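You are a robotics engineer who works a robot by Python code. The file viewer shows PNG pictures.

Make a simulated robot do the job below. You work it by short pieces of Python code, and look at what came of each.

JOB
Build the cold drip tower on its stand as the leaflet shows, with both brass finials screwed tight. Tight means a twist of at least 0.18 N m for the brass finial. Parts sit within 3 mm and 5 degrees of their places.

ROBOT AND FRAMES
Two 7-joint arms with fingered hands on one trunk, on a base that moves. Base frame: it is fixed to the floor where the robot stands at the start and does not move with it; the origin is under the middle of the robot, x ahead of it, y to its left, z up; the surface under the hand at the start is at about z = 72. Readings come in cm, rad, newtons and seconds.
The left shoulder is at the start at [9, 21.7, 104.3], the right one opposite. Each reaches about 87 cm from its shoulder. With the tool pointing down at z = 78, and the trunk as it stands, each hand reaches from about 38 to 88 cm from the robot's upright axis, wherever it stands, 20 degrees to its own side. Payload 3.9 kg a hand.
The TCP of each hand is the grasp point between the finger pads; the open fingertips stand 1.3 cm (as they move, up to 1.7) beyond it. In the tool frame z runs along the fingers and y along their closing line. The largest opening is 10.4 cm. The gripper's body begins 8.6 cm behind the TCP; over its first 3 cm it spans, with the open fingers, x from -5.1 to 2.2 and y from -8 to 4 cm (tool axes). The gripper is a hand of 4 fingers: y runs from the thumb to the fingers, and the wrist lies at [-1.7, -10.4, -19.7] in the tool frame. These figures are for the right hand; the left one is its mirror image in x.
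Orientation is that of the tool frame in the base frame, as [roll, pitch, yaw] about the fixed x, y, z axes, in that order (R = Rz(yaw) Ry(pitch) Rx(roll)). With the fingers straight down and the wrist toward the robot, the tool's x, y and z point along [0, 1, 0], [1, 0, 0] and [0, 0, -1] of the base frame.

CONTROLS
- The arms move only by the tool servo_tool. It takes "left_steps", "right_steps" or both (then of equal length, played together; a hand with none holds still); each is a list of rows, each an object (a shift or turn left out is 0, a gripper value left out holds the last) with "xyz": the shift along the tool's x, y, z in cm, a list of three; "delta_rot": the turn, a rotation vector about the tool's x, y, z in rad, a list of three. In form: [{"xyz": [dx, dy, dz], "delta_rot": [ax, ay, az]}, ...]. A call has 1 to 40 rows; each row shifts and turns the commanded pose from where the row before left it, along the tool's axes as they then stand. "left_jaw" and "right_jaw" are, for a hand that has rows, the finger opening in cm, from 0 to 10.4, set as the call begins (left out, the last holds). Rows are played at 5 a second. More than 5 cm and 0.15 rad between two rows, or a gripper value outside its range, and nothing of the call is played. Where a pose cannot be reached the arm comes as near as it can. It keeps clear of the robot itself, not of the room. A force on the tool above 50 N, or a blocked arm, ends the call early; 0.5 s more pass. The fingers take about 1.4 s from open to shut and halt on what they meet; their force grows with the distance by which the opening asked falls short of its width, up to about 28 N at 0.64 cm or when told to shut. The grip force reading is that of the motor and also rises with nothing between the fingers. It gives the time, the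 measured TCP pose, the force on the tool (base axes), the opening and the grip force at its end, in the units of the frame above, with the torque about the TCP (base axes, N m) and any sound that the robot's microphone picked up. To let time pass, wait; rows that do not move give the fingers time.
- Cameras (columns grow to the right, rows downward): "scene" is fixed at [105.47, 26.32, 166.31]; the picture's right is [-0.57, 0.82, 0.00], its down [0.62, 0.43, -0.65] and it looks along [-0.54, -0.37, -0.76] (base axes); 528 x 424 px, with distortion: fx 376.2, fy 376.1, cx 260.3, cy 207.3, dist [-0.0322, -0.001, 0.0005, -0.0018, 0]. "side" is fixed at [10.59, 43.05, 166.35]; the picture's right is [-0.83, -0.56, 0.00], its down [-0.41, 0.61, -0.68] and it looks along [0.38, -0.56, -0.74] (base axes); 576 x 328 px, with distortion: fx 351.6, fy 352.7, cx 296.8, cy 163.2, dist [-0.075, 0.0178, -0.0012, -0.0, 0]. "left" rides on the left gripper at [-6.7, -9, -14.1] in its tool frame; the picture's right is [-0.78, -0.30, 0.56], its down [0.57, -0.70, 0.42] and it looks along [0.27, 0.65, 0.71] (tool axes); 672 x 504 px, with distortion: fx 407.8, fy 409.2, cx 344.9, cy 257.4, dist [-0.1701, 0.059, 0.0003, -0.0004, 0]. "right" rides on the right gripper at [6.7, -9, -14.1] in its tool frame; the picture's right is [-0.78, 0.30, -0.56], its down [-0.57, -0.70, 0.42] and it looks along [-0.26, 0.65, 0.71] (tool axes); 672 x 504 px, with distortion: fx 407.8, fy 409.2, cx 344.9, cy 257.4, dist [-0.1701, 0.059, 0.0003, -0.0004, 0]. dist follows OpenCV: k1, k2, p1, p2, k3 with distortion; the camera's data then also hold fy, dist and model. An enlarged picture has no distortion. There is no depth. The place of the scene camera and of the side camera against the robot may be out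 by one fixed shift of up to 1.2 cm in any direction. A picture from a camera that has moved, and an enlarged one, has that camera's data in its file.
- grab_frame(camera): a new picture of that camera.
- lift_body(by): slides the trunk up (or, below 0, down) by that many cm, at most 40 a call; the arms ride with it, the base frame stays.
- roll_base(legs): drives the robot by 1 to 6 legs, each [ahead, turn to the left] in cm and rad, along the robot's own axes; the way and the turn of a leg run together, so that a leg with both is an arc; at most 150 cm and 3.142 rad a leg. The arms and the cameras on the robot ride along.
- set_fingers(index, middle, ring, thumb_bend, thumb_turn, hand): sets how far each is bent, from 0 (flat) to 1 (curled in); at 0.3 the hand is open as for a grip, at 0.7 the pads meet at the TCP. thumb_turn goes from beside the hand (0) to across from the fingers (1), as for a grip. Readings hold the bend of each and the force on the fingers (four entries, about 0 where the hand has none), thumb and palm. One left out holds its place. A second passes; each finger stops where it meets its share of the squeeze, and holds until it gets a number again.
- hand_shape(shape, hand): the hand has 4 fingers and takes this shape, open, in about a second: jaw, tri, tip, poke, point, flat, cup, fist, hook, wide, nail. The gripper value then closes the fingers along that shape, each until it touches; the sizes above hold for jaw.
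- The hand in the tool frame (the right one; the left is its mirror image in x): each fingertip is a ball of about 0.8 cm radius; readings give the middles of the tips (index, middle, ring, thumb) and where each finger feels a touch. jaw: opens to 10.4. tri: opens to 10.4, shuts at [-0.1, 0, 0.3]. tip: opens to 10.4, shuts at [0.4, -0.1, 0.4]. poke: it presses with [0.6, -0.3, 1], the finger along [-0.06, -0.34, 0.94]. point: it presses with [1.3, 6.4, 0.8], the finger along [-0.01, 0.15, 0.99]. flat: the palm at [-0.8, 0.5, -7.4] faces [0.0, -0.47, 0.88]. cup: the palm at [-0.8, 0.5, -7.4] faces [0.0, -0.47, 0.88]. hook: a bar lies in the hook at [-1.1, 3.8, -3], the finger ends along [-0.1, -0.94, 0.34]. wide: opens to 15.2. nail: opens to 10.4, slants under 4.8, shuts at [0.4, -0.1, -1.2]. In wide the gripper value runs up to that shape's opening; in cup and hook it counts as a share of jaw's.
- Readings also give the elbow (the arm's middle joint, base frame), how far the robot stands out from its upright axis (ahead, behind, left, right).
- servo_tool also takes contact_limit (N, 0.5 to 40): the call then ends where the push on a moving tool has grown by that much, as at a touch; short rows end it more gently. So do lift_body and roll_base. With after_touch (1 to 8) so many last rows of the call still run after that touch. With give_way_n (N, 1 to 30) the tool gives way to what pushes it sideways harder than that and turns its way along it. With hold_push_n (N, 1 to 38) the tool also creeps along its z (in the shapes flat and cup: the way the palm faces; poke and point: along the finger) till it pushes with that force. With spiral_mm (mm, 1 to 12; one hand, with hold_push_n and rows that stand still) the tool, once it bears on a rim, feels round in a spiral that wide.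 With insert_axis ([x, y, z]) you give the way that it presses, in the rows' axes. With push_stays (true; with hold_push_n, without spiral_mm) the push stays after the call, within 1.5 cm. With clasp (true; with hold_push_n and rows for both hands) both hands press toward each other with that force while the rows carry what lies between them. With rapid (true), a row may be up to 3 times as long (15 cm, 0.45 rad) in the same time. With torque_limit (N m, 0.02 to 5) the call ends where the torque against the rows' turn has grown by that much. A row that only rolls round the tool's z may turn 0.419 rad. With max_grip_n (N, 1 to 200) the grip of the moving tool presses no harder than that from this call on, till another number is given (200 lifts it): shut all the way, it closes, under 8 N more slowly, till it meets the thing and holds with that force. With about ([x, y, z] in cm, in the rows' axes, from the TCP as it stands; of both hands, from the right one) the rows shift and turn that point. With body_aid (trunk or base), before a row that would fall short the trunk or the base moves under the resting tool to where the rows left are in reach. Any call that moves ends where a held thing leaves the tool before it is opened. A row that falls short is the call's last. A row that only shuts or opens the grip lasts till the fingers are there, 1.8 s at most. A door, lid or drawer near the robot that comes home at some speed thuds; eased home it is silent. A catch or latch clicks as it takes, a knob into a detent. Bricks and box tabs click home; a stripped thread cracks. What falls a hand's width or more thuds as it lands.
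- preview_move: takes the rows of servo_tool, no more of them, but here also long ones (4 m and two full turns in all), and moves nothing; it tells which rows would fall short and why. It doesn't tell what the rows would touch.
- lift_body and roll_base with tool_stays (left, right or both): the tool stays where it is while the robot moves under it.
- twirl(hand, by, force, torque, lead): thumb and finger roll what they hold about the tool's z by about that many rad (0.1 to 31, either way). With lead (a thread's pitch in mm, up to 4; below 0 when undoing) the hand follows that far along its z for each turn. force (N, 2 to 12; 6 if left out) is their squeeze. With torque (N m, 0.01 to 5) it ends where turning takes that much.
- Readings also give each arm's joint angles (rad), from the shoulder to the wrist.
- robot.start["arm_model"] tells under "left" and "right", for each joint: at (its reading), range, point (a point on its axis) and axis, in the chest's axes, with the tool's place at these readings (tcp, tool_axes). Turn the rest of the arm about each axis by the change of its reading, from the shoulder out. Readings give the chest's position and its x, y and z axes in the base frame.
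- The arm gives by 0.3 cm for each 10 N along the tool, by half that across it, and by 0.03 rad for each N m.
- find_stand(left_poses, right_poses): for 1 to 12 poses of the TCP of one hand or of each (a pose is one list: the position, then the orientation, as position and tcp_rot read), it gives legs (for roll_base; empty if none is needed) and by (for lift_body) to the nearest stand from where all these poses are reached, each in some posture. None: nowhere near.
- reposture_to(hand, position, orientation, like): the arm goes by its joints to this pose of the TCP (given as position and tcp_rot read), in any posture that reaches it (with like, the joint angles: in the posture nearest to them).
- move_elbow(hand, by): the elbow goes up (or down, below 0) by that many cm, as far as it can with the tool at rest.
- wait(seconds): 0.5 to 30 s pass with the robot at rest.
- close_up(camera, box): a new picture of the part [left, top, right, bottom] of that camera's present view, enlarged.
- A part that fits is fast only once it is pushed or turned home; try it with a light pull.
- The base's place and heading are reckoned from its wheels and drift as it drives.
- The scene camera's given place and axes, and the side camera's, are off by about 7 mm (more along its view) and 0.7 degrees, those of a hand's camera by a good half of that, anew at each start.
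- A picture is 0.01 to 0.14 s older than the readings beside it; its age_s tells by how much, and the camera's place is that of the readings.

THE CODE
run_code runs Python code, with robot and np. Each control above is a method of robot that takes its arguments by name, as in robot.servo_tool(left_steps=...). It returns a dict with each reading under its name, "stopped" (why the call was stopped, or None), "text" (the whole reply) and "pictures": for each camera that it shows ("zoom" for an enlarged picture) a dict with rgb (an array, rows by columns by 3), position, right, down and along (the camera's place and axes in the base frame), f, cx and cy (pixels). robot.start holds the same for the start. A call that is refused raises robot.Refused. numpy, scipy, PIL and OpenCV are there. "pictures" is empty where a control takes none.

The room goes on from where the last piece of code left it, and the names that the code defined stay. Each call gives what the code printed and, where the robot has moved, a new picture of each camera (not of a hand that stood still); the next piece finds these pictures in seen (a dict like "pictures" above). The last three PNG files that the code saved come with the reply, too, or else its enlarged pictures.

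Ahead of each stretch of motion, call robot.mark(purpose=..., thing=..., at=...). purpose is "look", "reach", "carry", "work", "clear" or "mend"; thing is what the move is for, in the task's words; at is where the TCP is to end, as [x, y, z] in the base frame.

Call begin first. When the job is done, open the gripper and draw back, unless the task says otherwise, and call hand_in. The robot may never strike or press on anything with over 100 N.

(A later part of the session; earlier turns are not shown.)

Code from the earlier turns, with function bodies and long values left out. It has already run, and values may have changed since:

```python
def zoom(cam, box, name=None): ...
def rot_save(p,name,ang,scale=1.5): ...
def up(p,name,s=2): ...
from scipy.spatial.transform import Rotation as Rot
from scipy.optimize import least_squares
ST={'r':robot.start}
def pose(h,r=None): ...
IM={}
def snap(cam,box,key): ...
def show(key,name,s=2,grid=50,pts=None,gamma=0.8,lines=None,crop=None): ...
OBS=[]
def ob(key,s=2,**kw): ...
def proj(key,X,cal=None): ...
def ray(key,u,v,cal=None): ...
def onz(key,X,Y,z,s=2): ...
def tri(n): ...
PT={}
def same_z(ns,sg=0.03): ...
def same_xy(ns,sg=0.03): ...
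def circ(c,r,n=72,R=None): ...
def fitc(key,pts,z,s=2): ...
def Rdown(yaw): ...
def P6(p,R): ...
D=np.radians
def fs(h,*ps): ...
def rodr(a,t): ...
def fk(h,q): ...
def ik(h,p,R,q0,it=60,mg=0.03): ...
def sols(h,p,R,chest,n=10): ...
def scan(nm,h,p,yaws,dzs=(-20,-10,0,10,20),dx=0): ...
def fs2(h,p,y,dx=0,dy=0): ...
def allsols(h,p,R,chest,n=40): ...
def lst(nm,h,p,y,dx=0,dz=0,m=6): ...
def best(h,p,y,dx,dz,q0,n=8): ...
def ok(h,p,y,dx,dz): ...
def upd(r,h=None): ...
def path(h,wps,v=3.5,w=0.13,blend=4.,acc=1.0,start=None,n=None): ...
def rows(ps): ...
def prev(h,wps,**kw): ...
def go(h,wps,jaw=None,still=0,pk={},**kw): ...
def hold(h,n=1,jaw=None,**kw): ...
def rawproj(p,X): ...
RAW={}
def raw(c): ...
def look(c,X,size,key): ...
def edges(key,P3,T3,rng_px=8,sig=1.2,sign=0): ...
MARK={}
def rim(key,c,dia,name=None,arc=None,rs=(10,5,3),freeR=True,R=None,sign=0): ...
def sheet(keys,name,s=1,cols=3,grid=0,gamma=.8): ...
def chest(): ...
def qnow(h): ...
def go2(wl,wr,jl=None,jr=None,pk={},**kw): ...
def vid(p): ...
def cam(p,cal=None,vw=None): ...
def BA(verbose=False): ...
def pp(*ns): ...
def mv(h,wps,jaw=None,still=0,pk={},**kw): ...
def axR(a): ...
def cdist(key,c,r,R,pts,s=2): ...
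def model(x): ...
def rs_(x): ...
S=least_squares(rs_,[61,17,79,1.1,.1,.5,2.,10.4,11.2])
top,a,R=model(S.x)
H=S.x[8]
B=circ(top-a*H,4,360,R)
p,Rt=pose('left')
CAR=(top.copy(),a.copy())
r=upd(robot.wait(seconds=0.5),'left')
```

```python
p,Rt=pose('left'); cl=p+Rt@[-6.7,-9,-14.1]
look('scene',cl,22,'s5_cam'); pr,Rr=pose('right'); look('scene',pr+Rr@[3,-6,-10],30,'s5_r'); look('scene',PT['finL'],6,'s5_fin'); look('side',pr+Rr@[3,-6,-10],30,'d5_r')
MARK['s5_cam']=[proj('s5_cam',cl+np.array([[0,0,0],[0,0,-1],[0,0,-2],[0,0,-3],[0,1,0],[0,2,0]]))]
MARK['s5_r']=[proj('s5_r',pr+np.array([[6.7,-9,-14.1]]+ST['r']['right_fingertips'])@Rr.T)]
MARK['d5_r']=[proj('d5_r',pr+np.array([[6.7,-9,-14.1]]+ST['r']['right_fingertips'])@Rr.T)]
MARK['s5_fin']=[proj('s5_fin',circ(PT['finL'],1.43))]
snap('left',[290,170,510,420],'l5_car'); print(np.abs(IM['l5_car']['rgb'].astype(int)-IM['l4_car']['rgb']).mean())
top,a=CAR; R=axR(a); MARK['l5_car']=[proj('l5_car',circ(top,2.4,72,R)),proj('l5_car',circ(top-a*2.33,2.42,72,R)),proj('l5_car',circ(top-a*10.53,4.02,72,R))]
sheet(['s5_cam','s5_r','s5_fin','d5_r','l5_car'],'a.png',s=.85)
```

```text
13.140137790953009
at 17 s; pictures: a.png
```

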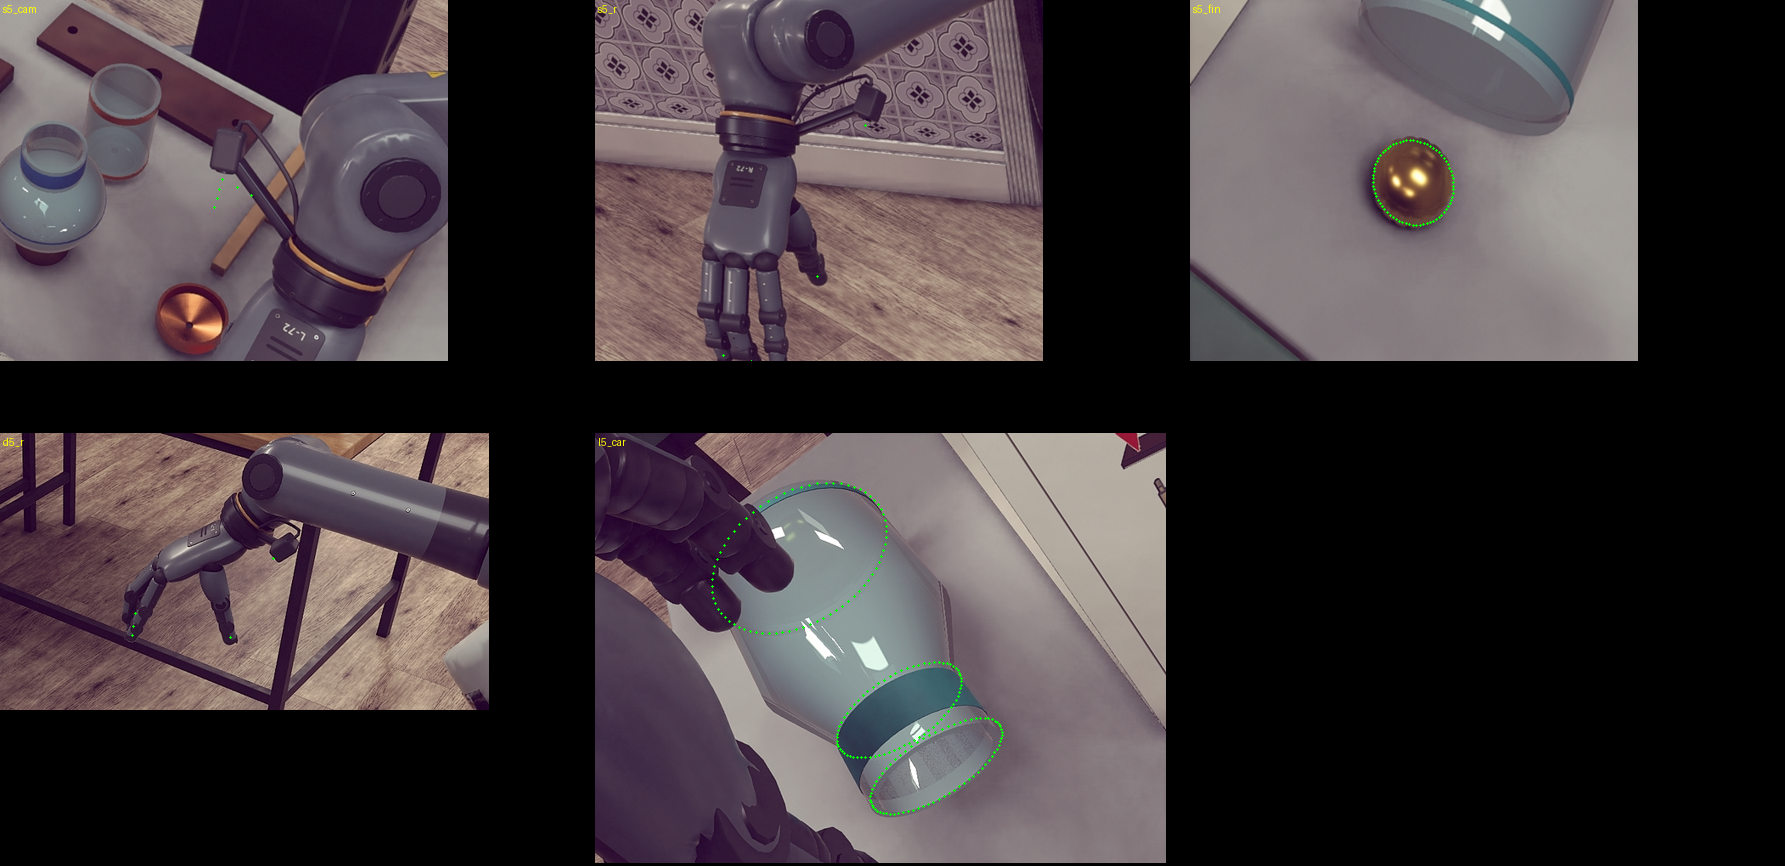

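```python
def Rz(t): return Rot.from_rotvec([0,0,t]).as_matrix()
def Ry(t): return Rot.from_rotvec([0,t,0]).as_matrix()
def Rx(t): return Rot.from_rotvec([t,0,0]).as_matrix()
psi=np.arctan2(-a[1],-a[0]); PHI=D(52)
Rg=Rz(psi)@Ry(-PHI)@Rdown(D(-90)); print(Rg)
g=top-a*1.25+[0,0,.2]
pre=g-Rg[:,2]*7+[0,0,1.5]; print(g,pre,'cam',g+Rg@[-6.7,-9,-14.1])
wps=[((63.6,18.8,89.5),Rdown(D(-5))),((59,19,89.5),Rz(psi)@Ry(-D(20))@Rdown(D(-55))),(pre,Rg)]
prev('left',wps+[(g,Rg)],v=2.5)
def righting(g0,Rg,psi,zt=72.1,L=10.2,gap=.5,end=(63.5,18.6),n=18,yaw=D(70)):
    out=[]
    for t in np.linspace(0,1,n+1)[1:]:
        th=np.pi/2*(1-t); dz=L*np.cos(th)+4*np.sin(th)-4+gap*min(1,4*t)
        xy=np.array(g0[:2])*(1-t)+np.array(end)*t
        out.append((np.r_[xy,g0[2]+dz],Rz(psi+yaw*t**1.8)@Ry(np.pi/2-th)@Rz(-psi)@Rg))
    return out
ps=path('left',wps+[(g,Rg)],v=5,w=.3)+righting(g,Rg,psi,n=10)
print(robot.preview_move(left_steps=rows(ps))['text'])
print(ps[-1])
```

```text
[[ 0.611  0.119  0.782]
 [ 0.073 -0.993  0.094]
 [ 0.788  0.    -0.616]]
[63.965 17.195 76.198] [58.488 16.538 82.008] cam [47.766 24.316 79.599]
21 rows: every row is in reach
left fingertips at the last pose, as now bent (base frame): [[64.1, 12.5, 75.1], [65.5, 12.5, 76.8], [61.4, 17.6, 81.9], [63.5, 22.1, 76.1]]
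every row is in reach
left fingertips at the last pose, as now bent (base frame): [[67.8, 16.5, 83.3], [68.3, 18.1, 81.9], [64.1, 24.3, 85.3], [58.7, 19.6, 82.8]]
(array([63.5  , 18.6  , 82.898]), array([[ 0.179,  0.974, -0.14 ],
       [ 0.767, -0.228, -0.599],
       [-0.616,  0.   , -0.788]]))
at 17 s; pictures: scene, side
```

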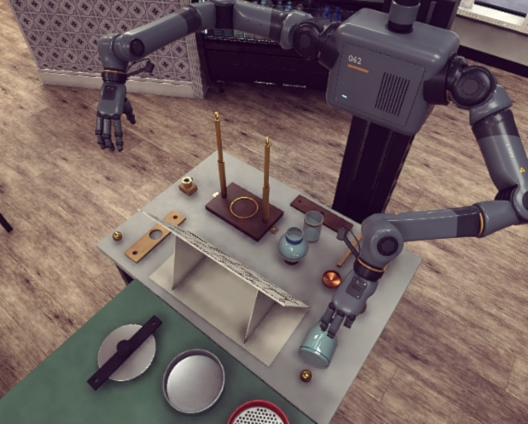

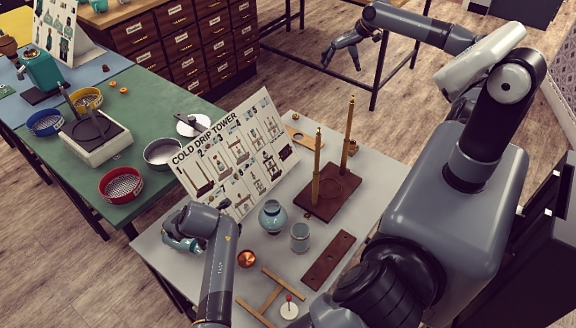

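```python
robot.mark(purpose='mend',thing='carafe',at=[float(x) for x in g])
r=mv('left',wps,jaw=7.0,pk=dict(v=2.0,w=.09,acc=.6))
look('left',top-a*3,16,'l6_car'); look('scene',top-a*3,18,'s6_car')
for k in ['l6_car','s6_car']: MARK[k]=[proj(k,circ(top,2.4,72,R)),proj(k,circ(top-a*2.33,2.42,72,R)),proj(k,circ(top-a*10.53,4.02,72,R))]
sheet(['l6_car','s6_car'],'a.png',s=1.25)
```

```text
left t 21.9 p [58.33, 16.4, 81.97] rpy [3.133, -0.908, 0.125] F [0.4, -0.7, 0.3] T [0.0, 0.01, 0.01] open 6.77 gf 0.1 ff [0.0, 0.0, 0.0, 0.0, 0.1, 0.0] q [0.21, 1.15, -0.93, 2.03, -0.14, -0.27, -0.04] chest [4.38, 0.01, 118.02]
extra {"left joints allow a turn about the tool's z of": [4.189, -1.047]}
at 22 s; pictures: scene, left, side, a.png
```

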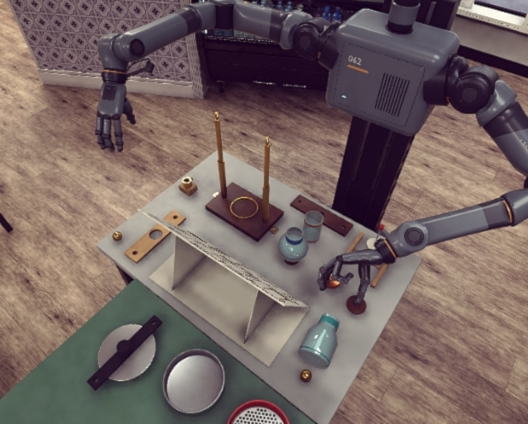

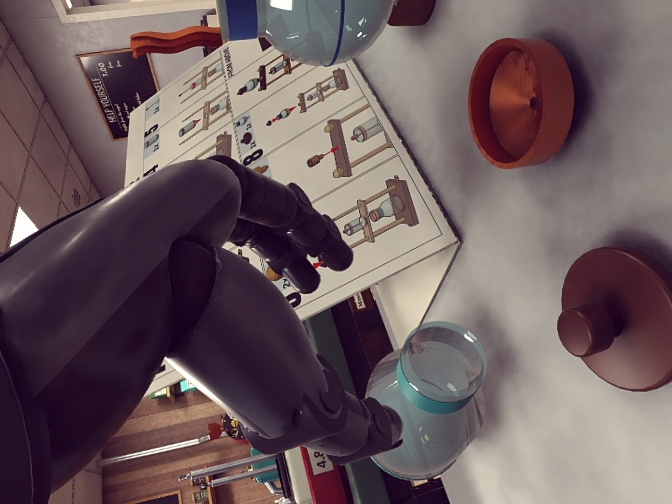

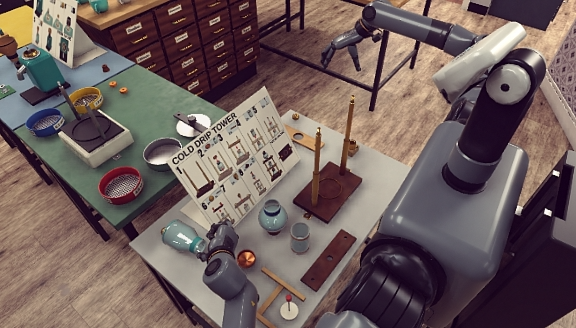

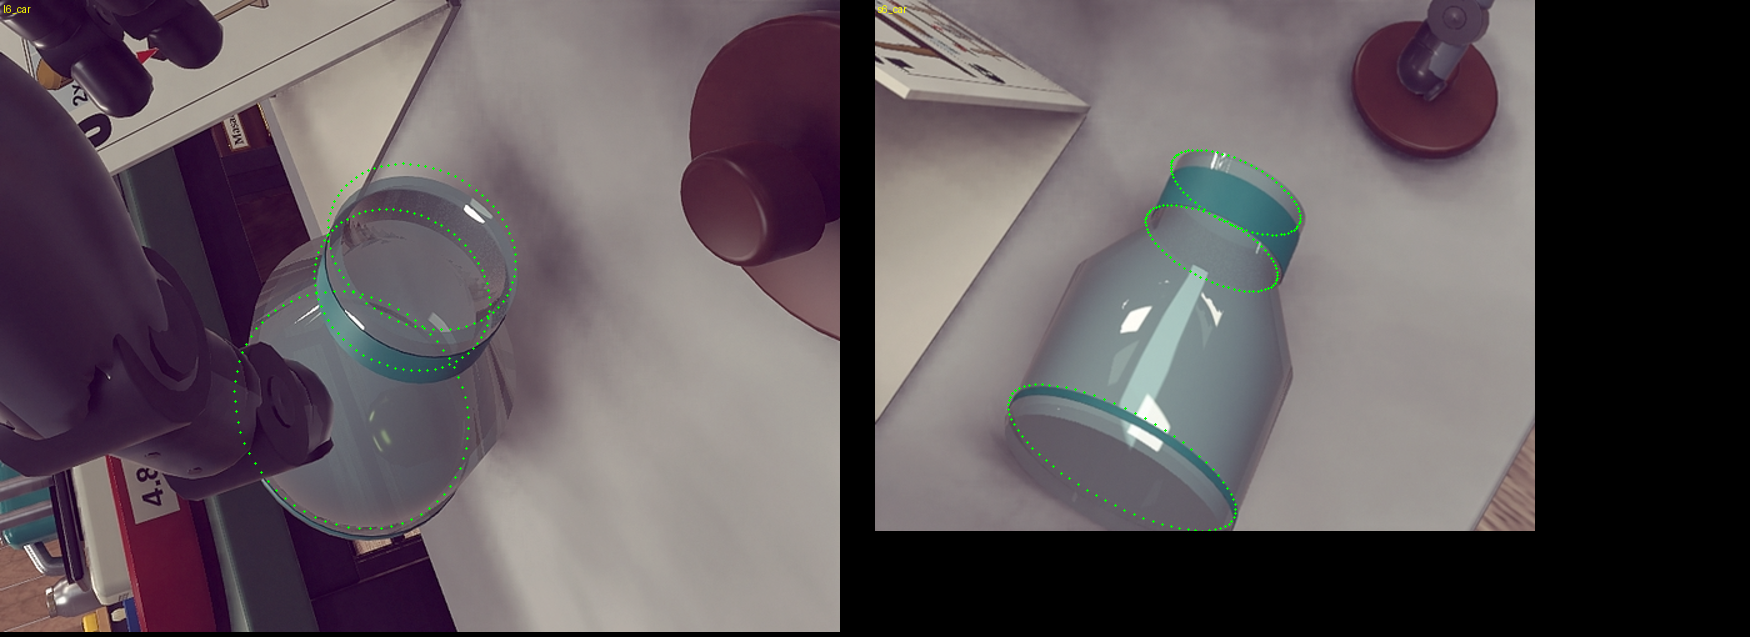

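```python
look('left',PT['fuTop'],8,'l6_fu'); look('left',PT['lidTop'],7,'l6_lid'); look('left',PT['lfBL'],4,'l6_lf'); look('left',top,8,'l6_mouth'); look('side',top-a*4,16,'d6_car')
rim('l6_fu',PT['fuTop'],5.35,'fuTop',rs=(25,10,4)); rim('l6_lid',PT['lidTop'],1.6,None,rs=(25,10,4))
for k,n in [('l6_lf','lfBL'),('l6_fu','fuHole')]: MARK.setdefault(k,[]).append(proj(k,PT[n]))
sheet(['l6_fu','l6_lid','l6_lf','l6_mouth'],'a.png',s=1.25,cols=2); sheet(['d6_car'],'b.png',s=1.5)
```

```text
l6_fu fuTop [50.978 11.443 74.067] dia 5.169 inl 0.47
l6_lid None [53.897 20.704 75.241] dia 1.603 inl 0.59
at 22 s; pictures: a.png, b.png
```

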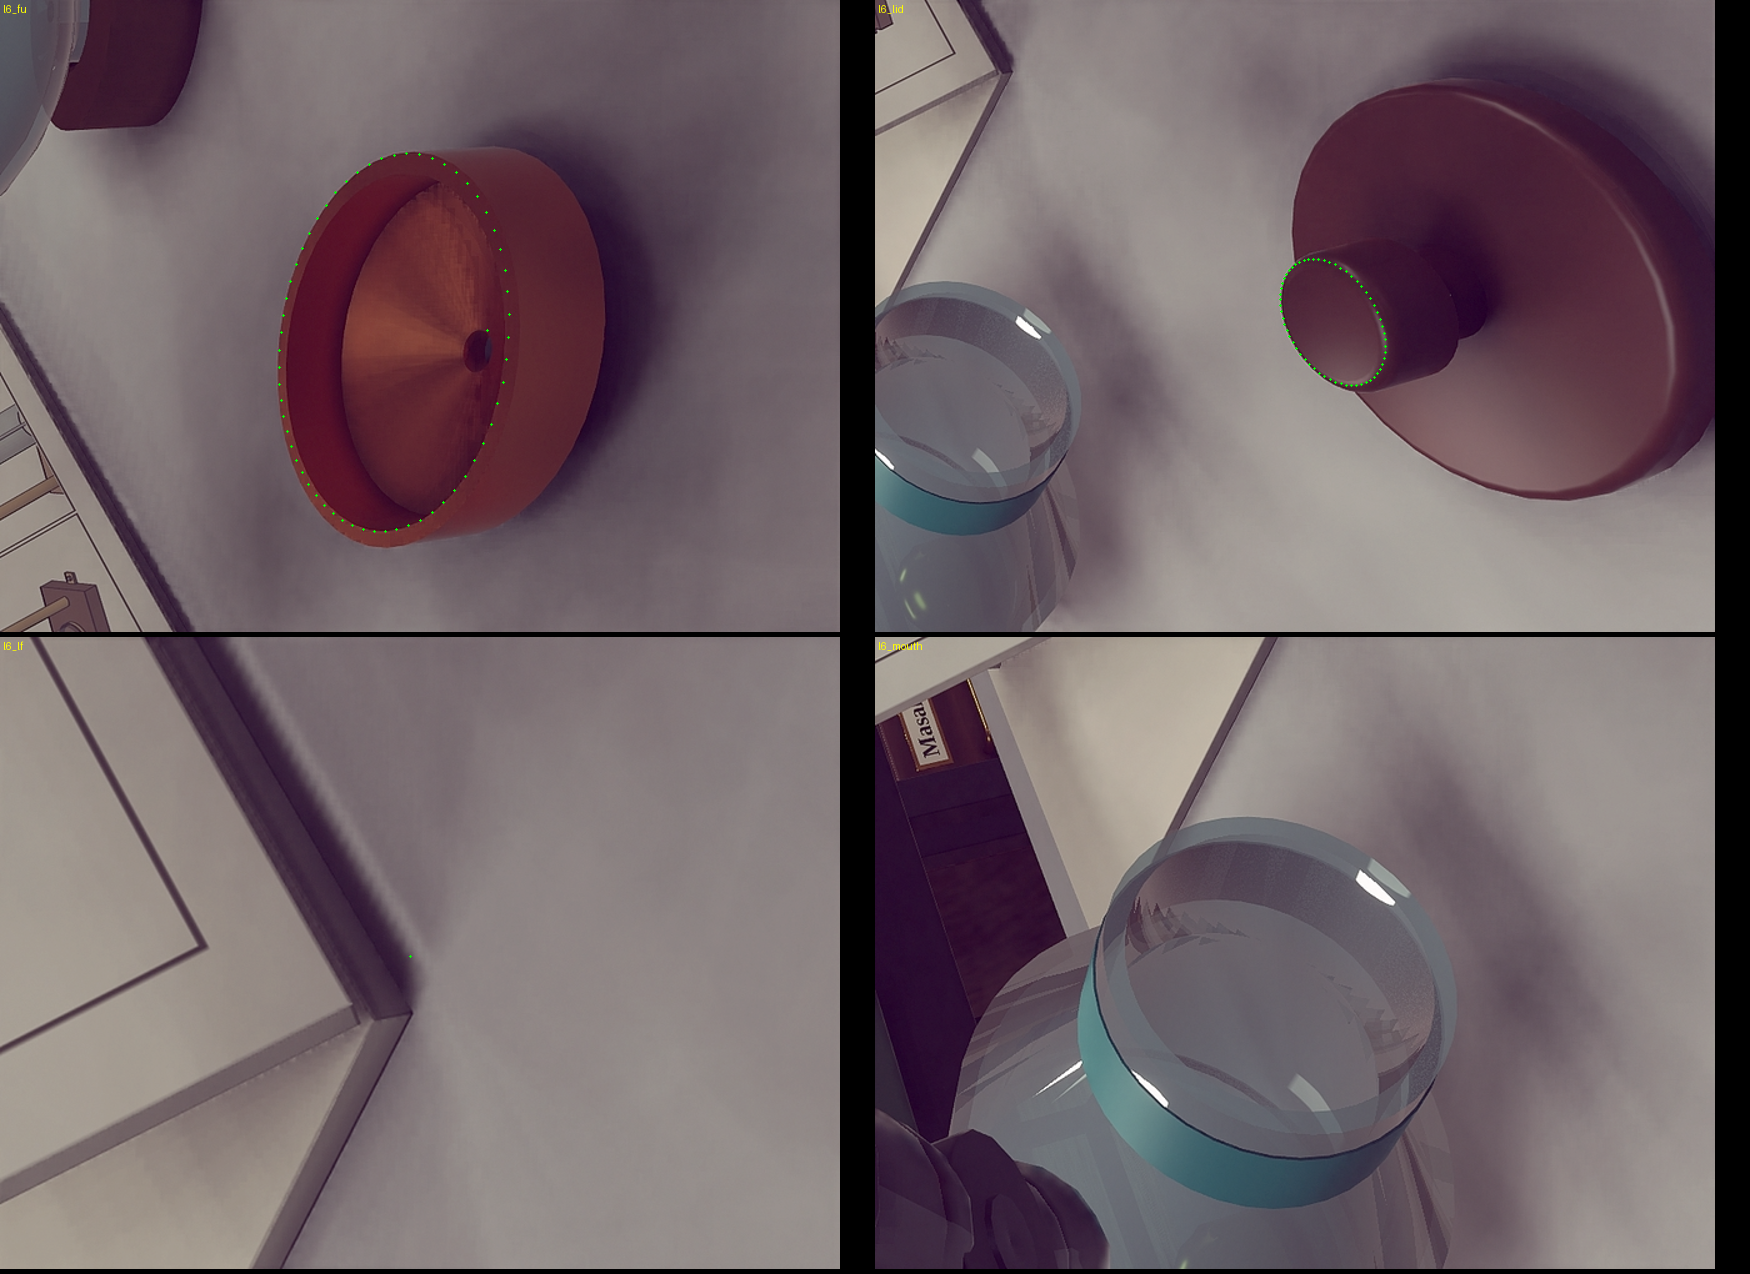

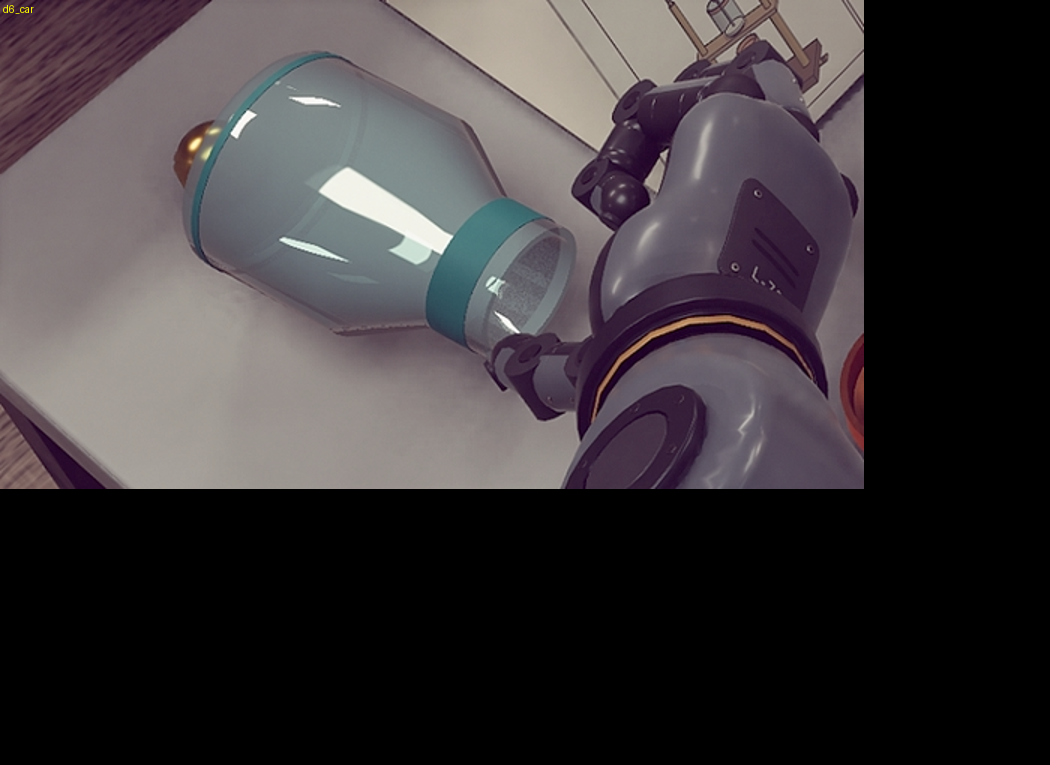

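```python
def obc(key,name,pts,z,s):
    c,d,e=fitc(key,pts,z,s); u,v=proj(key,c)[0]; OBS[:]=[o for o in OBS if not(o[0]==key and o[1]==name)]; OBS.append((key,name,u,v)); print(key,name,c,d,e); return c
obc('l6_fu','fuTop',[(277,380),(410,152),(385,547),(320,214),(300,490)],PT['fuTop'][2],1.25)
ob('l6_fu',s=1.25,fuHole=(477,351)); ob('l6_lf',s=1.25,lfBL=(358,1021-637))
rim('l6_lid',PT['lidTop']+[.33,.08,0],1.6,'lidTop',rs=(6,4))
BA(); pp('fuTop','fuHole','lidTop','lfBL','caTop','studL','footL','shC')
def rs_(x):
    top,a,R=model(x); m=lambda L:[(X-875,Y-637) for X,Y in L]
    return np.r_[cdist('l6_mouth',top,2.4,R,m([(1250,817),(1350,843),(1420,900),(1456,1000),(1150,850)]),1.25),
      cdist('l6_mouth',top-a*x[5],2.42,R,m([(1093,980),(1120,1060),(1200,1135),(1300,1160),(1400,1128)]),1.25),
      cdist('l6_mouth',top-a*x[6],2.42,R,m([(1078,1020),(1100,1100),(1180,1180),(1280,1208),(1350,1188)]),1.25),
      cdist('s6_car',top-a*x[7],4.02,R,[(X-875,Y) for X,Y in[(1010,402),(1050,391),(1120,410),(1190,456),(1232,505)]],1.25),
      cdist('s6_car',top-a*x[5],2.42,R,[(X-875,Y) for X,Y in[(1170,178),(1205,166),(1260,183),(1298,222)]],1.25),
      cdist('d6_car',top-a*x[5],2.42,R,[(463,335),(475,282),(510,235),(540,217)],1.5),
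      cdist('d6_car',top-a*x[6],2.42,R,[(426,300),(445,248),(480,208),(502,198)],1.5),
      cdist('d6_car',top-a*x[7],4.02,R,[(199,230),(220,155),(270,85),(320,57)],1.5)]
S=least_squares(rs_,[62.7,17.2,76,1.57,.12,.67,2.33,10.5]); print(S.x,np.degrees(S.x[3:5]),np.round(S.fun,1))
top,a,R=model(S.x)
```

```text
l6_fu fuTop [51.067 11.537 74.067] 5.424 0.042
l6_lid lidTop [53.899 20.704 75.241] dia 1.603 inl 0.62
rms 0.65 [('l0_car', 'lfBL', [-2.8, 1.1])]
scene [-1.721  0.084 -0.482] [ 0.173  0.2   -0.453]
side [-0.707 -0.682 -0.224] [ 0.124 -0.12  -0.106]
left [ 0.102  0.118 -0.069] [0.008 0.05  0.007]
right [ 0.154 -0.069  0.004] [-0.181  0.151  0.275]
fuTop [50.846 11.507 74.225]
fuHole [50.888 11.502 72.474]
lidTop [53.764 20.566 75.347]
lfBL [61.448 10.674 72.502]
caTop [63.988 18.628 83.417]
studL [ 44.656 -15.449 107.305]
footL [ 44.666 -15.456  74.16 ]
shC [ 67.841 -40.439  73.08 ]
[62.792 17.142 76.05   1.567  0.107  0.688  2.283 10.681] [89.773  6.124] [ 0.4 -0.8 -1.8  1.5  2.2 -0.2 -0.3 -0.9  0.5 -0.4  0.2  2.4  2.8  0.5  0.7 -0.3 -0.8  1.7  0.1  0.2 -0.7  1.3  4.8  3.  -2.6 -3.  -2.1 -1.9 -2.2 -2.6 -2.3
 -1.5 -0.7  0.5 -1.2 -0.7]
at 22 s; pictures: none, as the robot has not moved
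```

```python
psi=np.arctan2(-a[1],-a[0]); Rg=Rz(psi)@Ry(-PHI)@Rdown(D(-90)); g=top-a*1.25+[0,0,.2]+Rg[:,1]*.05
r=mv('left',[(g-Rg[:,2]*3.5,Rg),(g,Rg)],pk=dict(v=.6,acc=.4,blend=1.5),contact_limit=3)
print(g, r['left_fingertips'])
look('left',top,12,'l7'); look('scene',top-a*2,14,'s7'); look('side',top-a*2,14,'d7'); sheet(['l7','s7','d7'],'a.png',s=.85)
```

```text
left t 25.6 p [64.14, 17.31, 76.21] rpy [-3.132, -0.913, 0.102] F [-0.8, 0.5, -0.1] T [0.0, -0.03, 0.01] open 6.77 gf 0.1 ff [0.1, 0.0, 0.1, 0.0, 0.0, 0.0] q [0.33, 0.97, -1.0, 1.69, -0.11, -0.12, -0.1] chest [4.39, 0.0, 118.02]
extra {"left joints allow a turn about the tool's z of": [4.189, -1.222]}
[64.04  17.226 76.245] [[-1.01, 4.29, 0.45], [1.15, 4.29, 0.25], [3.04, -0.63, -5.33], [0.03, -4.39, 0.34]]
at 26 s; pictures: scene, left, side, a.png
```

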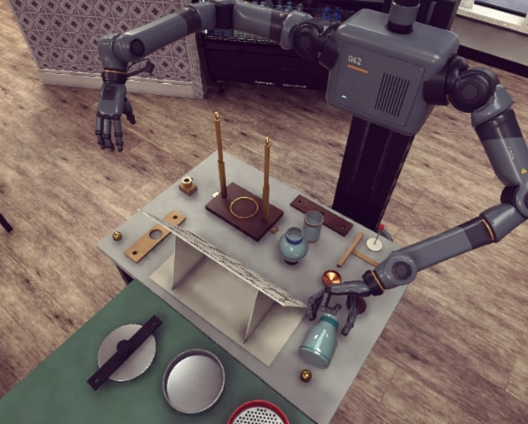

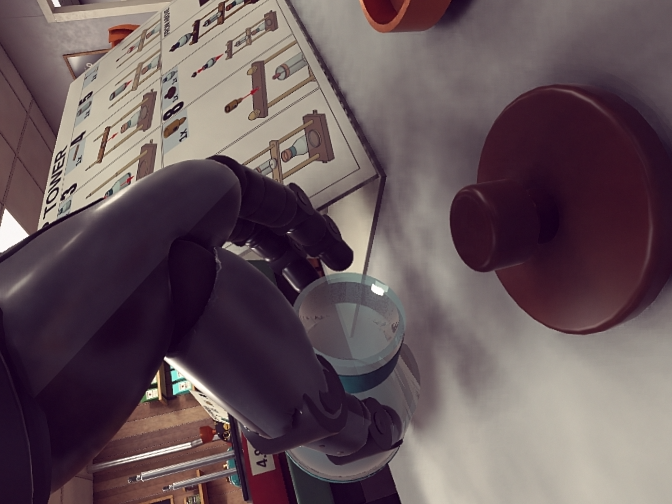

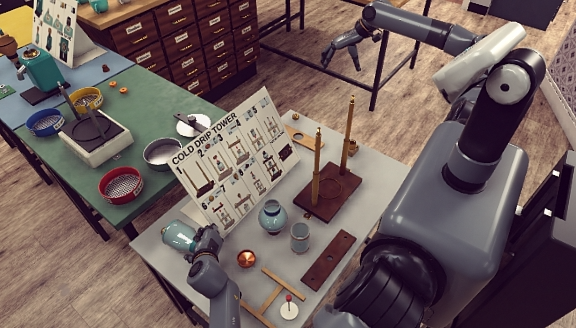

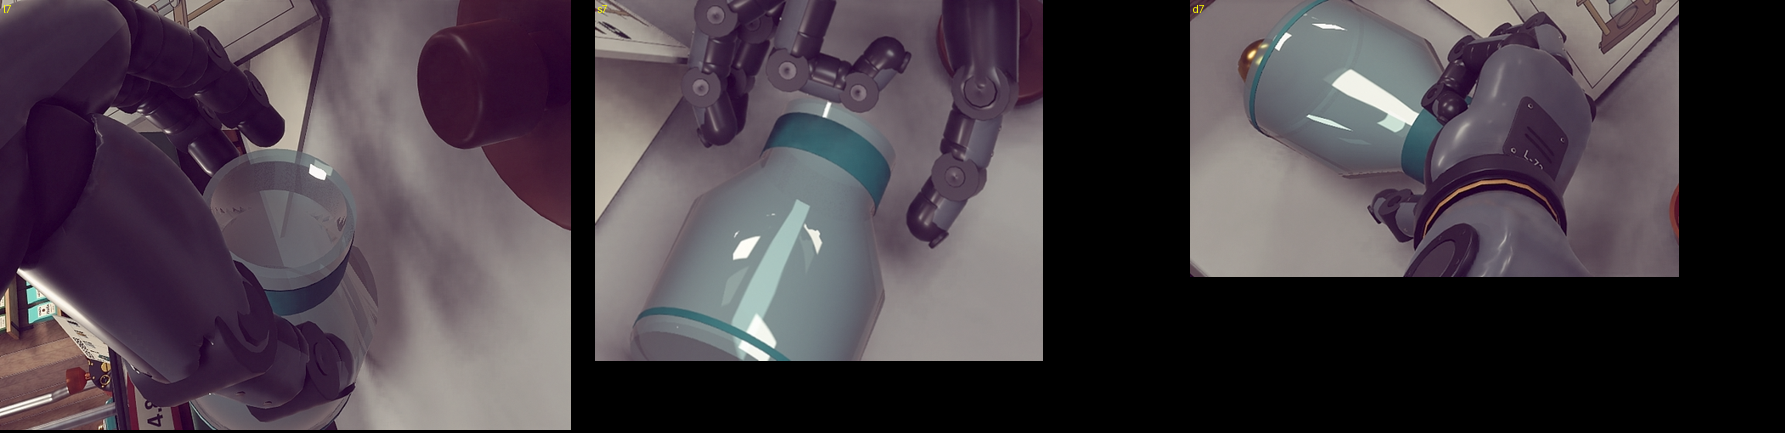

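```python
r=hold('left',1,jaw=0,max_grip_n=20); print(r['left_fingertips'],r['left_bend']); print(r['text'])
p,Rt=pose('left')
ps=[(p,Rt)]+righting(p,Rt,psi,n=30,gap=.5)
q=qnow('left')
for pp_,RR in ps[1::3]:
    q,e=ik('left',pp_-chest(),RR,q); print(np.round(q,2),round(e,2))
print(robot.preview_move(left_steps=rows(ps))['text'])
look('left',top,12,'l7'); look('scene',top-a*2,14,'s7'); sheet(['l7','s7'],'a.png',s=.85)
```

```text
left t 27.1 p [64.17, 17.37, 76.22] rpy [-3.132, -0.913, 0.102] F [-1.3, 0.1, 0.2] T [0.0, -0.01, 0.01] open 4.22 gf 19.9 ff [6.4, 5.5, 0.1, 0.0, 11.9, 0.0] q [0.34, 0.97, -1.0, 1.68, -0.1, -0.12, -0.1] chest [4.38, 0.01, 118.02]
extra {'left_mean force': [0.04, -0.01, -0.01], 'left_touch': [[-0.81, 2.37, 0.36], [0.86, 2.37, 0.49], None, [-0.04, -2.43, 0.35]], 'right_mean force': [-0.14, -0.04, 0.14], "left joints allow a turn about the tool's z of": [4.189, -1.222]}
[[-0.88, 2.85, 0.5], [1.08, 2.85, 0.43], [2.98, -0.7, -5.58], [-0.01, -2.97, 0.25]] [0.54, 0.54, 0.96, 0.54, 1.0]
time_s: 27.1
left_position: [64.17, 17.37, 76.22]
left_tcp_rot: [-3.132, -0.913, 0.102]
left_ft_force: [-1.3, 0.1, 0.2]
left_mean force: [0.04, -0.01, -0.01]
left_torque: [0.0, -0.01, 0.01]
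left_opening: 4.22
left_grasp_force: 19.9
left_shape: tri
left_bend: [0.54, 0.54, 0.96, 0.54, 1.0]
left_finger forces: [6.4, 5.5, 0.1, 0.0, 11.9, 0.0]
left_fingertips: [[-0.88, 2.85, 0.5], [1.08, 2.85, 0.43], [2.98, -0.7, -5.58], [-0.01, -2.97, 0.25]]
left_touch: [[-0.81, 2.37, 0.36], [0.86, 2.37, 0.49], -, [-0.04, -2.43, 0.35]]
left_joint angles: [0.335, 0.97, -1.0, 1.684, -0.105, -0.122, -0.103]
left_elbow: [21.54, 44.2, 101.4]
right_position: [59.05, -54.08, 99.9]
right_tcp_rot: [3.141, 0.002, 2.01]
right_ft_force: [0.1, 0.4, -0.1]
right_mean force: [-0.14, -0.04, 0.14]
right_torque: [-0.01, 0.01, -0.01]
right_opening: 10.37
right_grasp_force: 0.1
right_shape: jaw
right_bend: [0.3, 0.3, 0.3, 0.3, 0.98]
right_finger forces: [0.0, 0.0, 0.1, 0.0, 0.1, 0.1]
right_fingertips: [[1.14, 5.84, 0.26], [-1.16, 5.99, 0.39], [-3.51, 6.02, 0.0], [-0.03, -6.04, 0.09]]
right_joint angles: [0.188, 1.635, -0.152, 1.52, 1.941, -1.025, -0.524]
right_elbow: [16.12, -51.01, 120.03]
left joints allow a turn about the tool's z of: [4.189, -1.222]
trunk travel left (down, up): [-63.5, 30.5]
robot x, y, heading: [4.51, 0.15, 0.003]
stands out: [62.7, 23.5, 51.7, 64.6]
chest position: [4.38, 0.01, 118.02]
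chest axes: [[1.0, 0.0013, -0.0001], [-0.0013, 1.0, 0.0], [0.0001, 0.0, 1.0]]
[ 0.42  1.03 -1.09  1.72 -0.03 -0.14 -0.06] 0.0
[ 0.71  1.17 -1.36  1.79  0.23 -0.18  0.03] 0.0
[ 1.03  1.22 -1.65  1.84  0.52 -0.18  0.07] 0.0
[ 1.34  1.21 -1.93  1.85  0.87 -0.14  0.06] 0.0
[ 1.74  1.04 -2.37  1.83  1.36  0.04  0.02] 0.02
[ 1.8   0.98 -2.54  1.71  0.78  0.24  0.83] 0.0
[ 1.77  0.99 -2.53  1.62  0.56  0.34  1.24] 0.01
[ 1.75  0.99 -2.54  1.59  0.61  0.4   1.4 ] 0.01
[ 1.7   1.03 -2.5   1.59  0.71  0.42  1.49] 0.0
[ 1.6   1.11 -2.39  1.64  0.84  0.38  1.51] 0.01
every row is in reach
left fingertips at the last pose, as now bent (base frame): [[66.0, 17.0, 83.2], [66.4, 18.5, 82.0], [64.3, 24.4, 85.6], [60.5, 19.2, 82.8]]
at 27 s; pictures: scene, left, side, a.png
```

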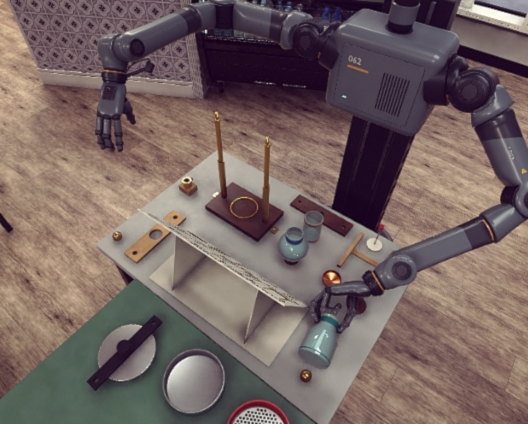

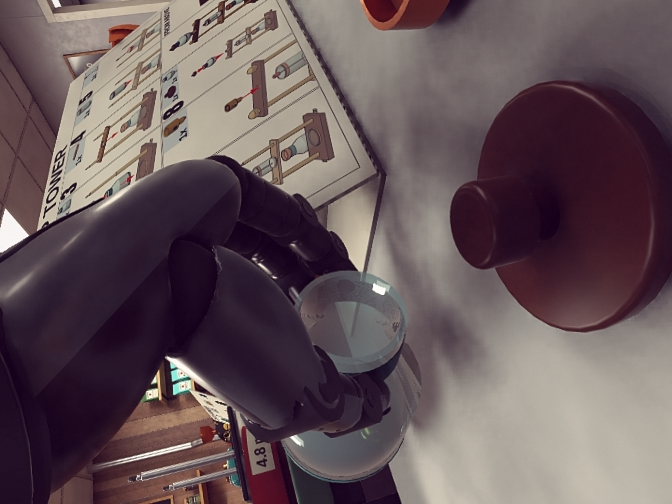

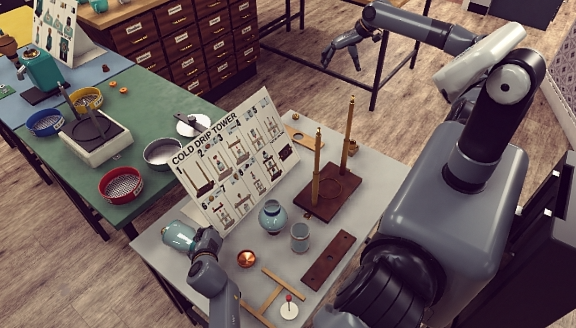

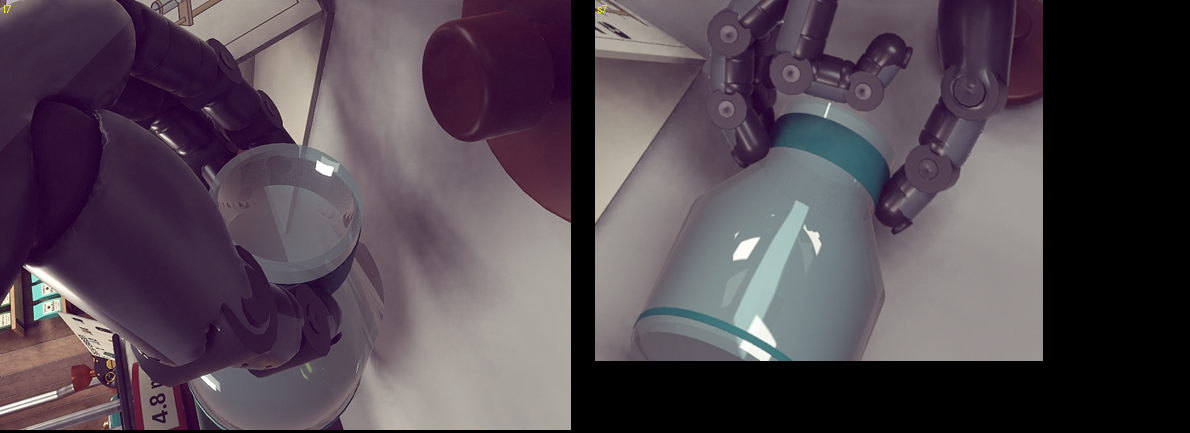

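```python
p,Rt=pose('left'); INH=dict(top=Rt.T@(top-p),a=Rt.T@a)
RP=[(p,Rt)]+righting(p,Rt,psi,n=36,gap=.6,yaw=D(75))
robot.mark(purpose='mend',thing='carafe',at=[float(x) for x in RP[-1][0]])
r=upd(robot.servo_tool(left_steps=rows(RP[:17]),left_jaw=0,max_grip_n=28),'left')
def carmarks(keys):
    p,Rt=pose('left'); t=p+Rt@INH['top']; aa=Rt@INH['a']; R=axR(aa)
    for c,k in keys:
        if look(c,t-aa*5,16,k) is not None: MARK[k]=[proj(k,circ(t,2.4,48,R)),proj(k,circ(t-aa*2.3,2.42,48,R)),proj(k,circ(t-aa*10.6,4.02,48,R))]
    sheet([k for c,k in keys],'a.png',s=.85); return t,aa
print(carmarks([('left','l8'),('scene','s8'),('side','d8')]))
```

```text
left t 31.5 p [63.97, 17.99, 82.61] rpy [-3.132, -0.211, 0.407] F [-0.3, -0.2, -2.3] T [-0.07, 0.07, 0.0] open 3.66 gf 28.3 ff [14.8, 11.6, 0.0, 0.0, 27.1, 0.0] q [1.75, 1.04, -2.38, 1.82, 1.29, 0.04, 0.12] chest [4.41, 0.14, 118.34]
extra {'left_touch': [[-0.81, 2.37, 0.33], [0.83, 2.49, 0.56], None, [0.03, -2.3, 0.25]], "left joints allow a turn about the tool's z of": [0.0, 0.0]}
(array([62.926, 17.446, 83.38 ]), array([-0.697, -0.306,  0.649]))
at 31 s; pictures: scene, left, side, a.png
```

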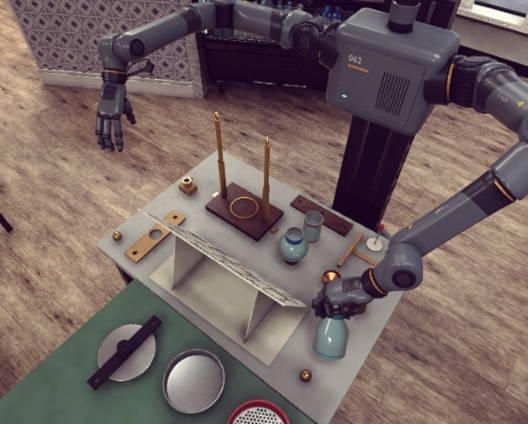

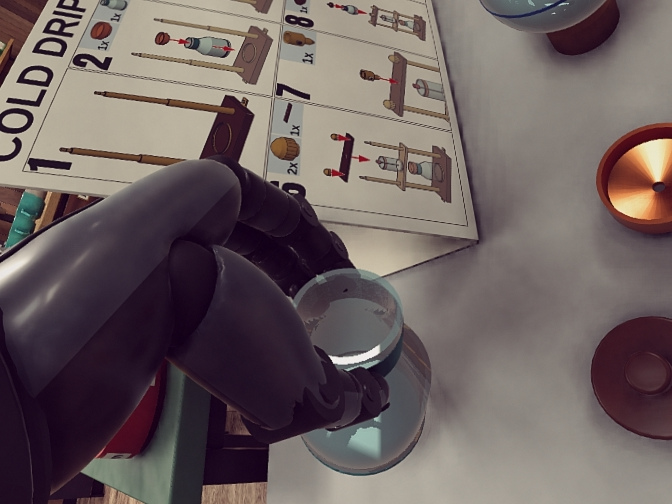

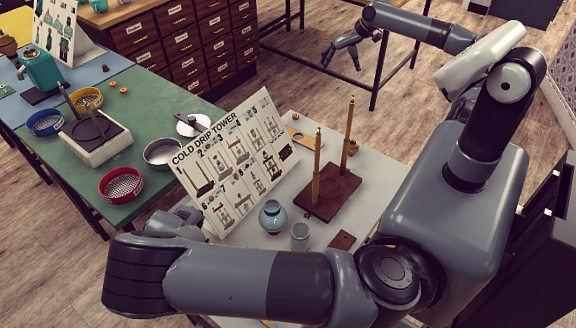

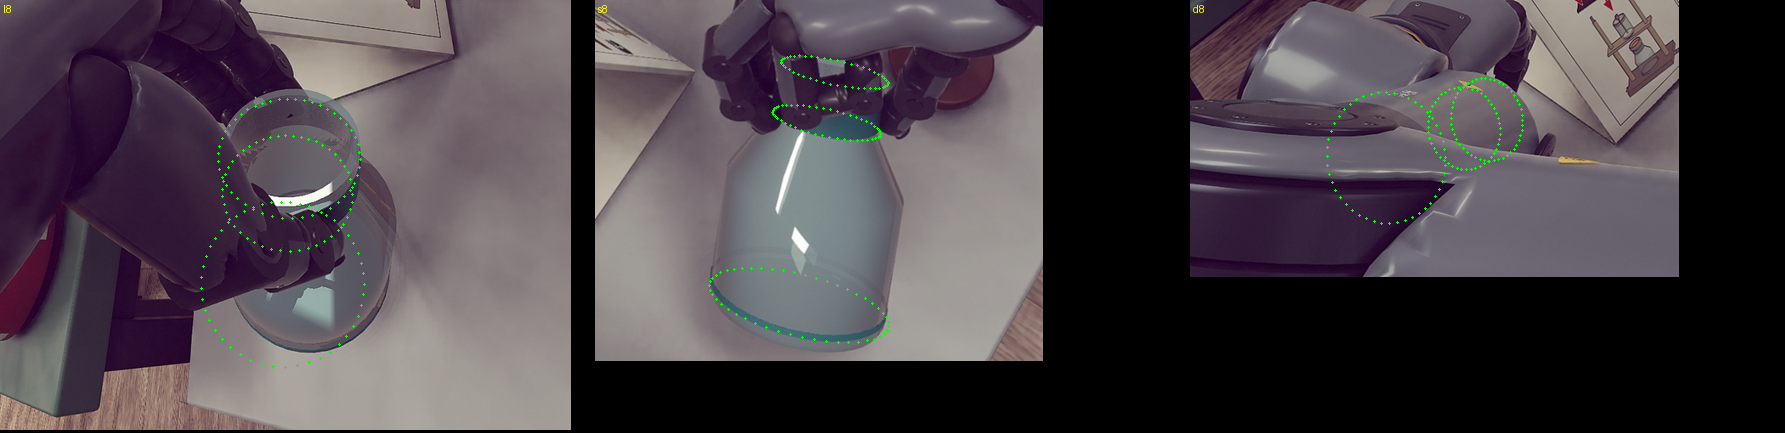

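```python
def fitcar(keys,t0,a0,circles,rs=(25,12,6,3)):
    """fit top centre and axis to several circles (depth below top, radius, keys)"""
    t0=np.array(t0,float);a0=np.array(a0,float)
    ang=np.linspace(0,2*np.pi,90,endpoint=False)
    for rp in rs:
        R=axR(a0); U=np.c_[np.cos(ang),np.sin(ang),0*ang]@R.T; T=np.c_[-np.sin(ang),np.cos(ang),0*ang]@R.T; dat=[]
        for dep,rad,ks in circles:
            for k in ks: dat.append((k,dep,rad)+edges(k,t0-a0*dep+rad*U,T,rp))
        def f(x):
            Q=Rot.from_rotvec(R[:,:2]@x[3:]).as_matrix(); t=t0+x[:3]
            return np.concatenate([(((proj(k,t+(-a0*dep+rad*U)@Q.T)-E)*n).sum(1))[o] for k,dep,rad,E,n,o in dat]+[x[:3]/.3])
        S=least_squares(f,np.zeros(5),loss='cauchy',f_scale=max(.7,rp/6)); t0=t0+S.x[:3]; a0=Rot.from_rotvec(R[:,:2]@S.x[3:]).apply(a0)
    for k in keys: MARK[k]=[proj(k,circ(t0-a0*dep,rad,48,axR(a0))) for dep,rad,ks in circles]
    return t0,a0
p,Rt=pose('left'); t0=p+Rt@INH['top']; a0=Rt@INH['a']
def f(x):
    t=t0+x[:3]; aa=Rot.from_rotvec(axR(a0)[:,:2]@x[3:]).apply(a0); R=axR(aa)
    return np.r_[cdist('l8',t,2.4,R,[(290,89),(340,103),(361,150),(240,108),(300,209)],.85),
      cdist('l8',t-aa*10.65,4.02,R,[(310,352),(370,325),(392,280),(250,325)],.85),
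      cdist('s8',t-aa*10.65,4.02,R,[(X-595,Y) for X,Y in[(711,280),(740,312),(800,335),(850,338),(886,320)]],.85),x[:3]/.15]
S=least_squares(f,np.zeros(5)); t1=t0+S.x[:3]; a1=Rot.from_rotvec(axR(a0)[:,:2]@S.x[3:]).apply(a0)
print(t1,a1,'tilt',np.degrees(np.arccos(a1[2])),np.round(S.fun,1)); B=circ(t1-a1*11.45,4,90,axR(a1)); print('lowest',B[B[:,2].argmin()])
INH=dict(top=Rt.T@(t1-p),a=Rt.T@a1); print(INH)
def sim(h,ps,every=3):
    q=qnow(h); out=[]
    for pp_,RR in ps[1:]:
        q2,e=ik(h,pp_-chest(),RR,q,mg=0.0); out.append(np.r_[q2,e,np.abs(q2-q).max()]); q=q2
    out=np.array(out); print(np.round(out[list(range(0,len(out)-1,every))+[len(out)-1]],2)); print('max step',out[:,-1].max().round(2),'max err',out[:,-2].max().round(2)); return out
ax=np.cross(a1,[0,0,1]); th=np.arccos(a1[2]); ax/=np.linalg.norm(ax)
def rest(yaw,n=24,pw=1.):
    return [(p,Rt)]+[(np.r_[p[:2]*(1-t)+np.array([63.0,18.6])*t,72.15+1.0+10.2*np.cos(th*(1-t))+4*np.sin(th*(1-t))-.4*(1-min(1,3*t))],Rz(yaw*t**pw)@Rot.from_rotvec(ax*th*t).as_matrix()@Rt) for t in np.linspace(0,1,n+1)[1:]]
for y,pw in[(65,1),(85,.8)]: sim('left',rest(D(y),pw=pw),4)
```

```text
[62.923 17.132 83.374] [-0.609 -0.291  0.738] tilt 42.435679486337634 [-2.2 -2.3 -0.8 -3.1 -1.6  3.1  2.7 -0.7  1.5  2.6  0.4 -1.7 -3.7 -5.1 -0.  -2.1 -0. ]
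lowest [67.25  19.15  72.224]
{'top': array([-1.112,  0.363, -1.023]), 'a': array([-0.505,  0.017, -0.863])}
[[ 1.79  1.02 -2.42  1.82  1.33  0.06  0.17  0.01  0.05]
 [ 1.86  0.98 -2.49  1.82  1.42  0.08  0.36  0.01  0.05]
 [ 1.86  0.99 -2.49  1.82  1.51  0.08  0.49  0.01  0.03]
 [ 1.89  0.97 -2.51  1.83  1.83  0.11  0.42  0.    0.07]
 [ 1.91  0.93 -2.56  1.84  2.05  0.2   0.45  0.    0.05]
 [ 1.9   0.94 -2.57  1.86  2.28  0.28  0.43  0.    0.05]
 [ 1.88  0.94 -2.56  1.88  2.42  0.37  0.44  0.    0.04]]
max step 0.11 max err 0.02
[[ 1.56  1.16 -2.1   1.85  1.19 -0.17  0.19  0.    0.28]
 [ 1.38  1.22 -1.88  1.88  0.99 -0.34  0.6   0.    0.09]
 [ 1.27  1.26 -1.76  1.9   0.88 -0.41  0.92  0.    0.08]
 [ 1.14  1.28 -1.64  1.92  0.74 -0.46  1.23  0.    0.08]
 [ 0.98  1.3  -1.51  1.94  0.57 -0.5   1.55  0.    0.08]
 [ 0.8   1.29 -1.37  1.96  0.35 -0.55  1.86  0.    0.08]
 [ 0.66  1.27 -1.27  1.96  0.19 -0.6   2.09  0.    0.07]]
max step 0.28 max err 0.0
at 31 s; pictures: none, as the robot has not moved
```

```python
ps=rest(D(78),n=30,pw=.85); o=sim('left',ps,5)
t=robot.preview_move(left_steps=rows(ps))['text']; print(t)
assert t.startswith('every row') and o[-1,5]<-.3
r=upd(robot.servo_tool(left_steps=rows(ps)),'left')
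print(carmarks([('left','l9'),('scene','s9'),('side','d9')]))
```

```text
[[ 1.66  1.11 -2.23  1.84  1.27 -0.08  0.14  0.01  0.15]
 [ 1.48  1.2  -2.    1.87  1.11 -0.26  0.48  0.    0.06]
 [ 1.38  1.24 -1.88  1.88  1.01 -0.33  0.77  0.    0.06]
 [ 1.25  1.28 -1.76  1.9   0.88 -0.37  1.06  0.    0.06]
 [ 1.08  1.31 -1.61  1.92  0.69 -0.4   1.38  0.    0.06]
 [ 0.87  1.31 -1.43  1.93  0.47 -0.43  1.7   0.    0.06]
 [ 0.68  1.28 -1.28  1.93  0.27 -0.48  1.94  0.    0.06]]
max step 0.15 max err 0.01
every row is in reach
left fingertips at the last pose, as now bent (base frame): [[65.8, 18.2, 83.4], [65.5, 19.9, 82.4], [61.2, 24.3, 87.3], [60.1, 17.8, 83.0]]
left t 38.4 p [62.82, 18.58, 83.43] rpy [3.123, 0.532, 1.761] F [-0.2, 0.1, -0.9] T [0.01, 0.0, 0.01] open 3.66 gf 28.1 ff [14.6, 13.1, 0.0, 0.0, 27.2, 0.0] q [0.67, 1.29, -1.26, 1.94, 0.27, -0.47, 1.94] chest [4.55, 0.04, 118.36]
extra {'left_touch': [[-0.75, 2.42, 0.33], [0.9, 2.45, 0.53], None, [-0.01, -2.25, 0.2]], "left joints allow a turn about the tool's z of": [6.283, -2.094]}
(array([63.241, 18.217, 84.882]), array([0.001, 0.003, 1.   ]))
at 38 s; pictures: scene, left, side, a.png
```

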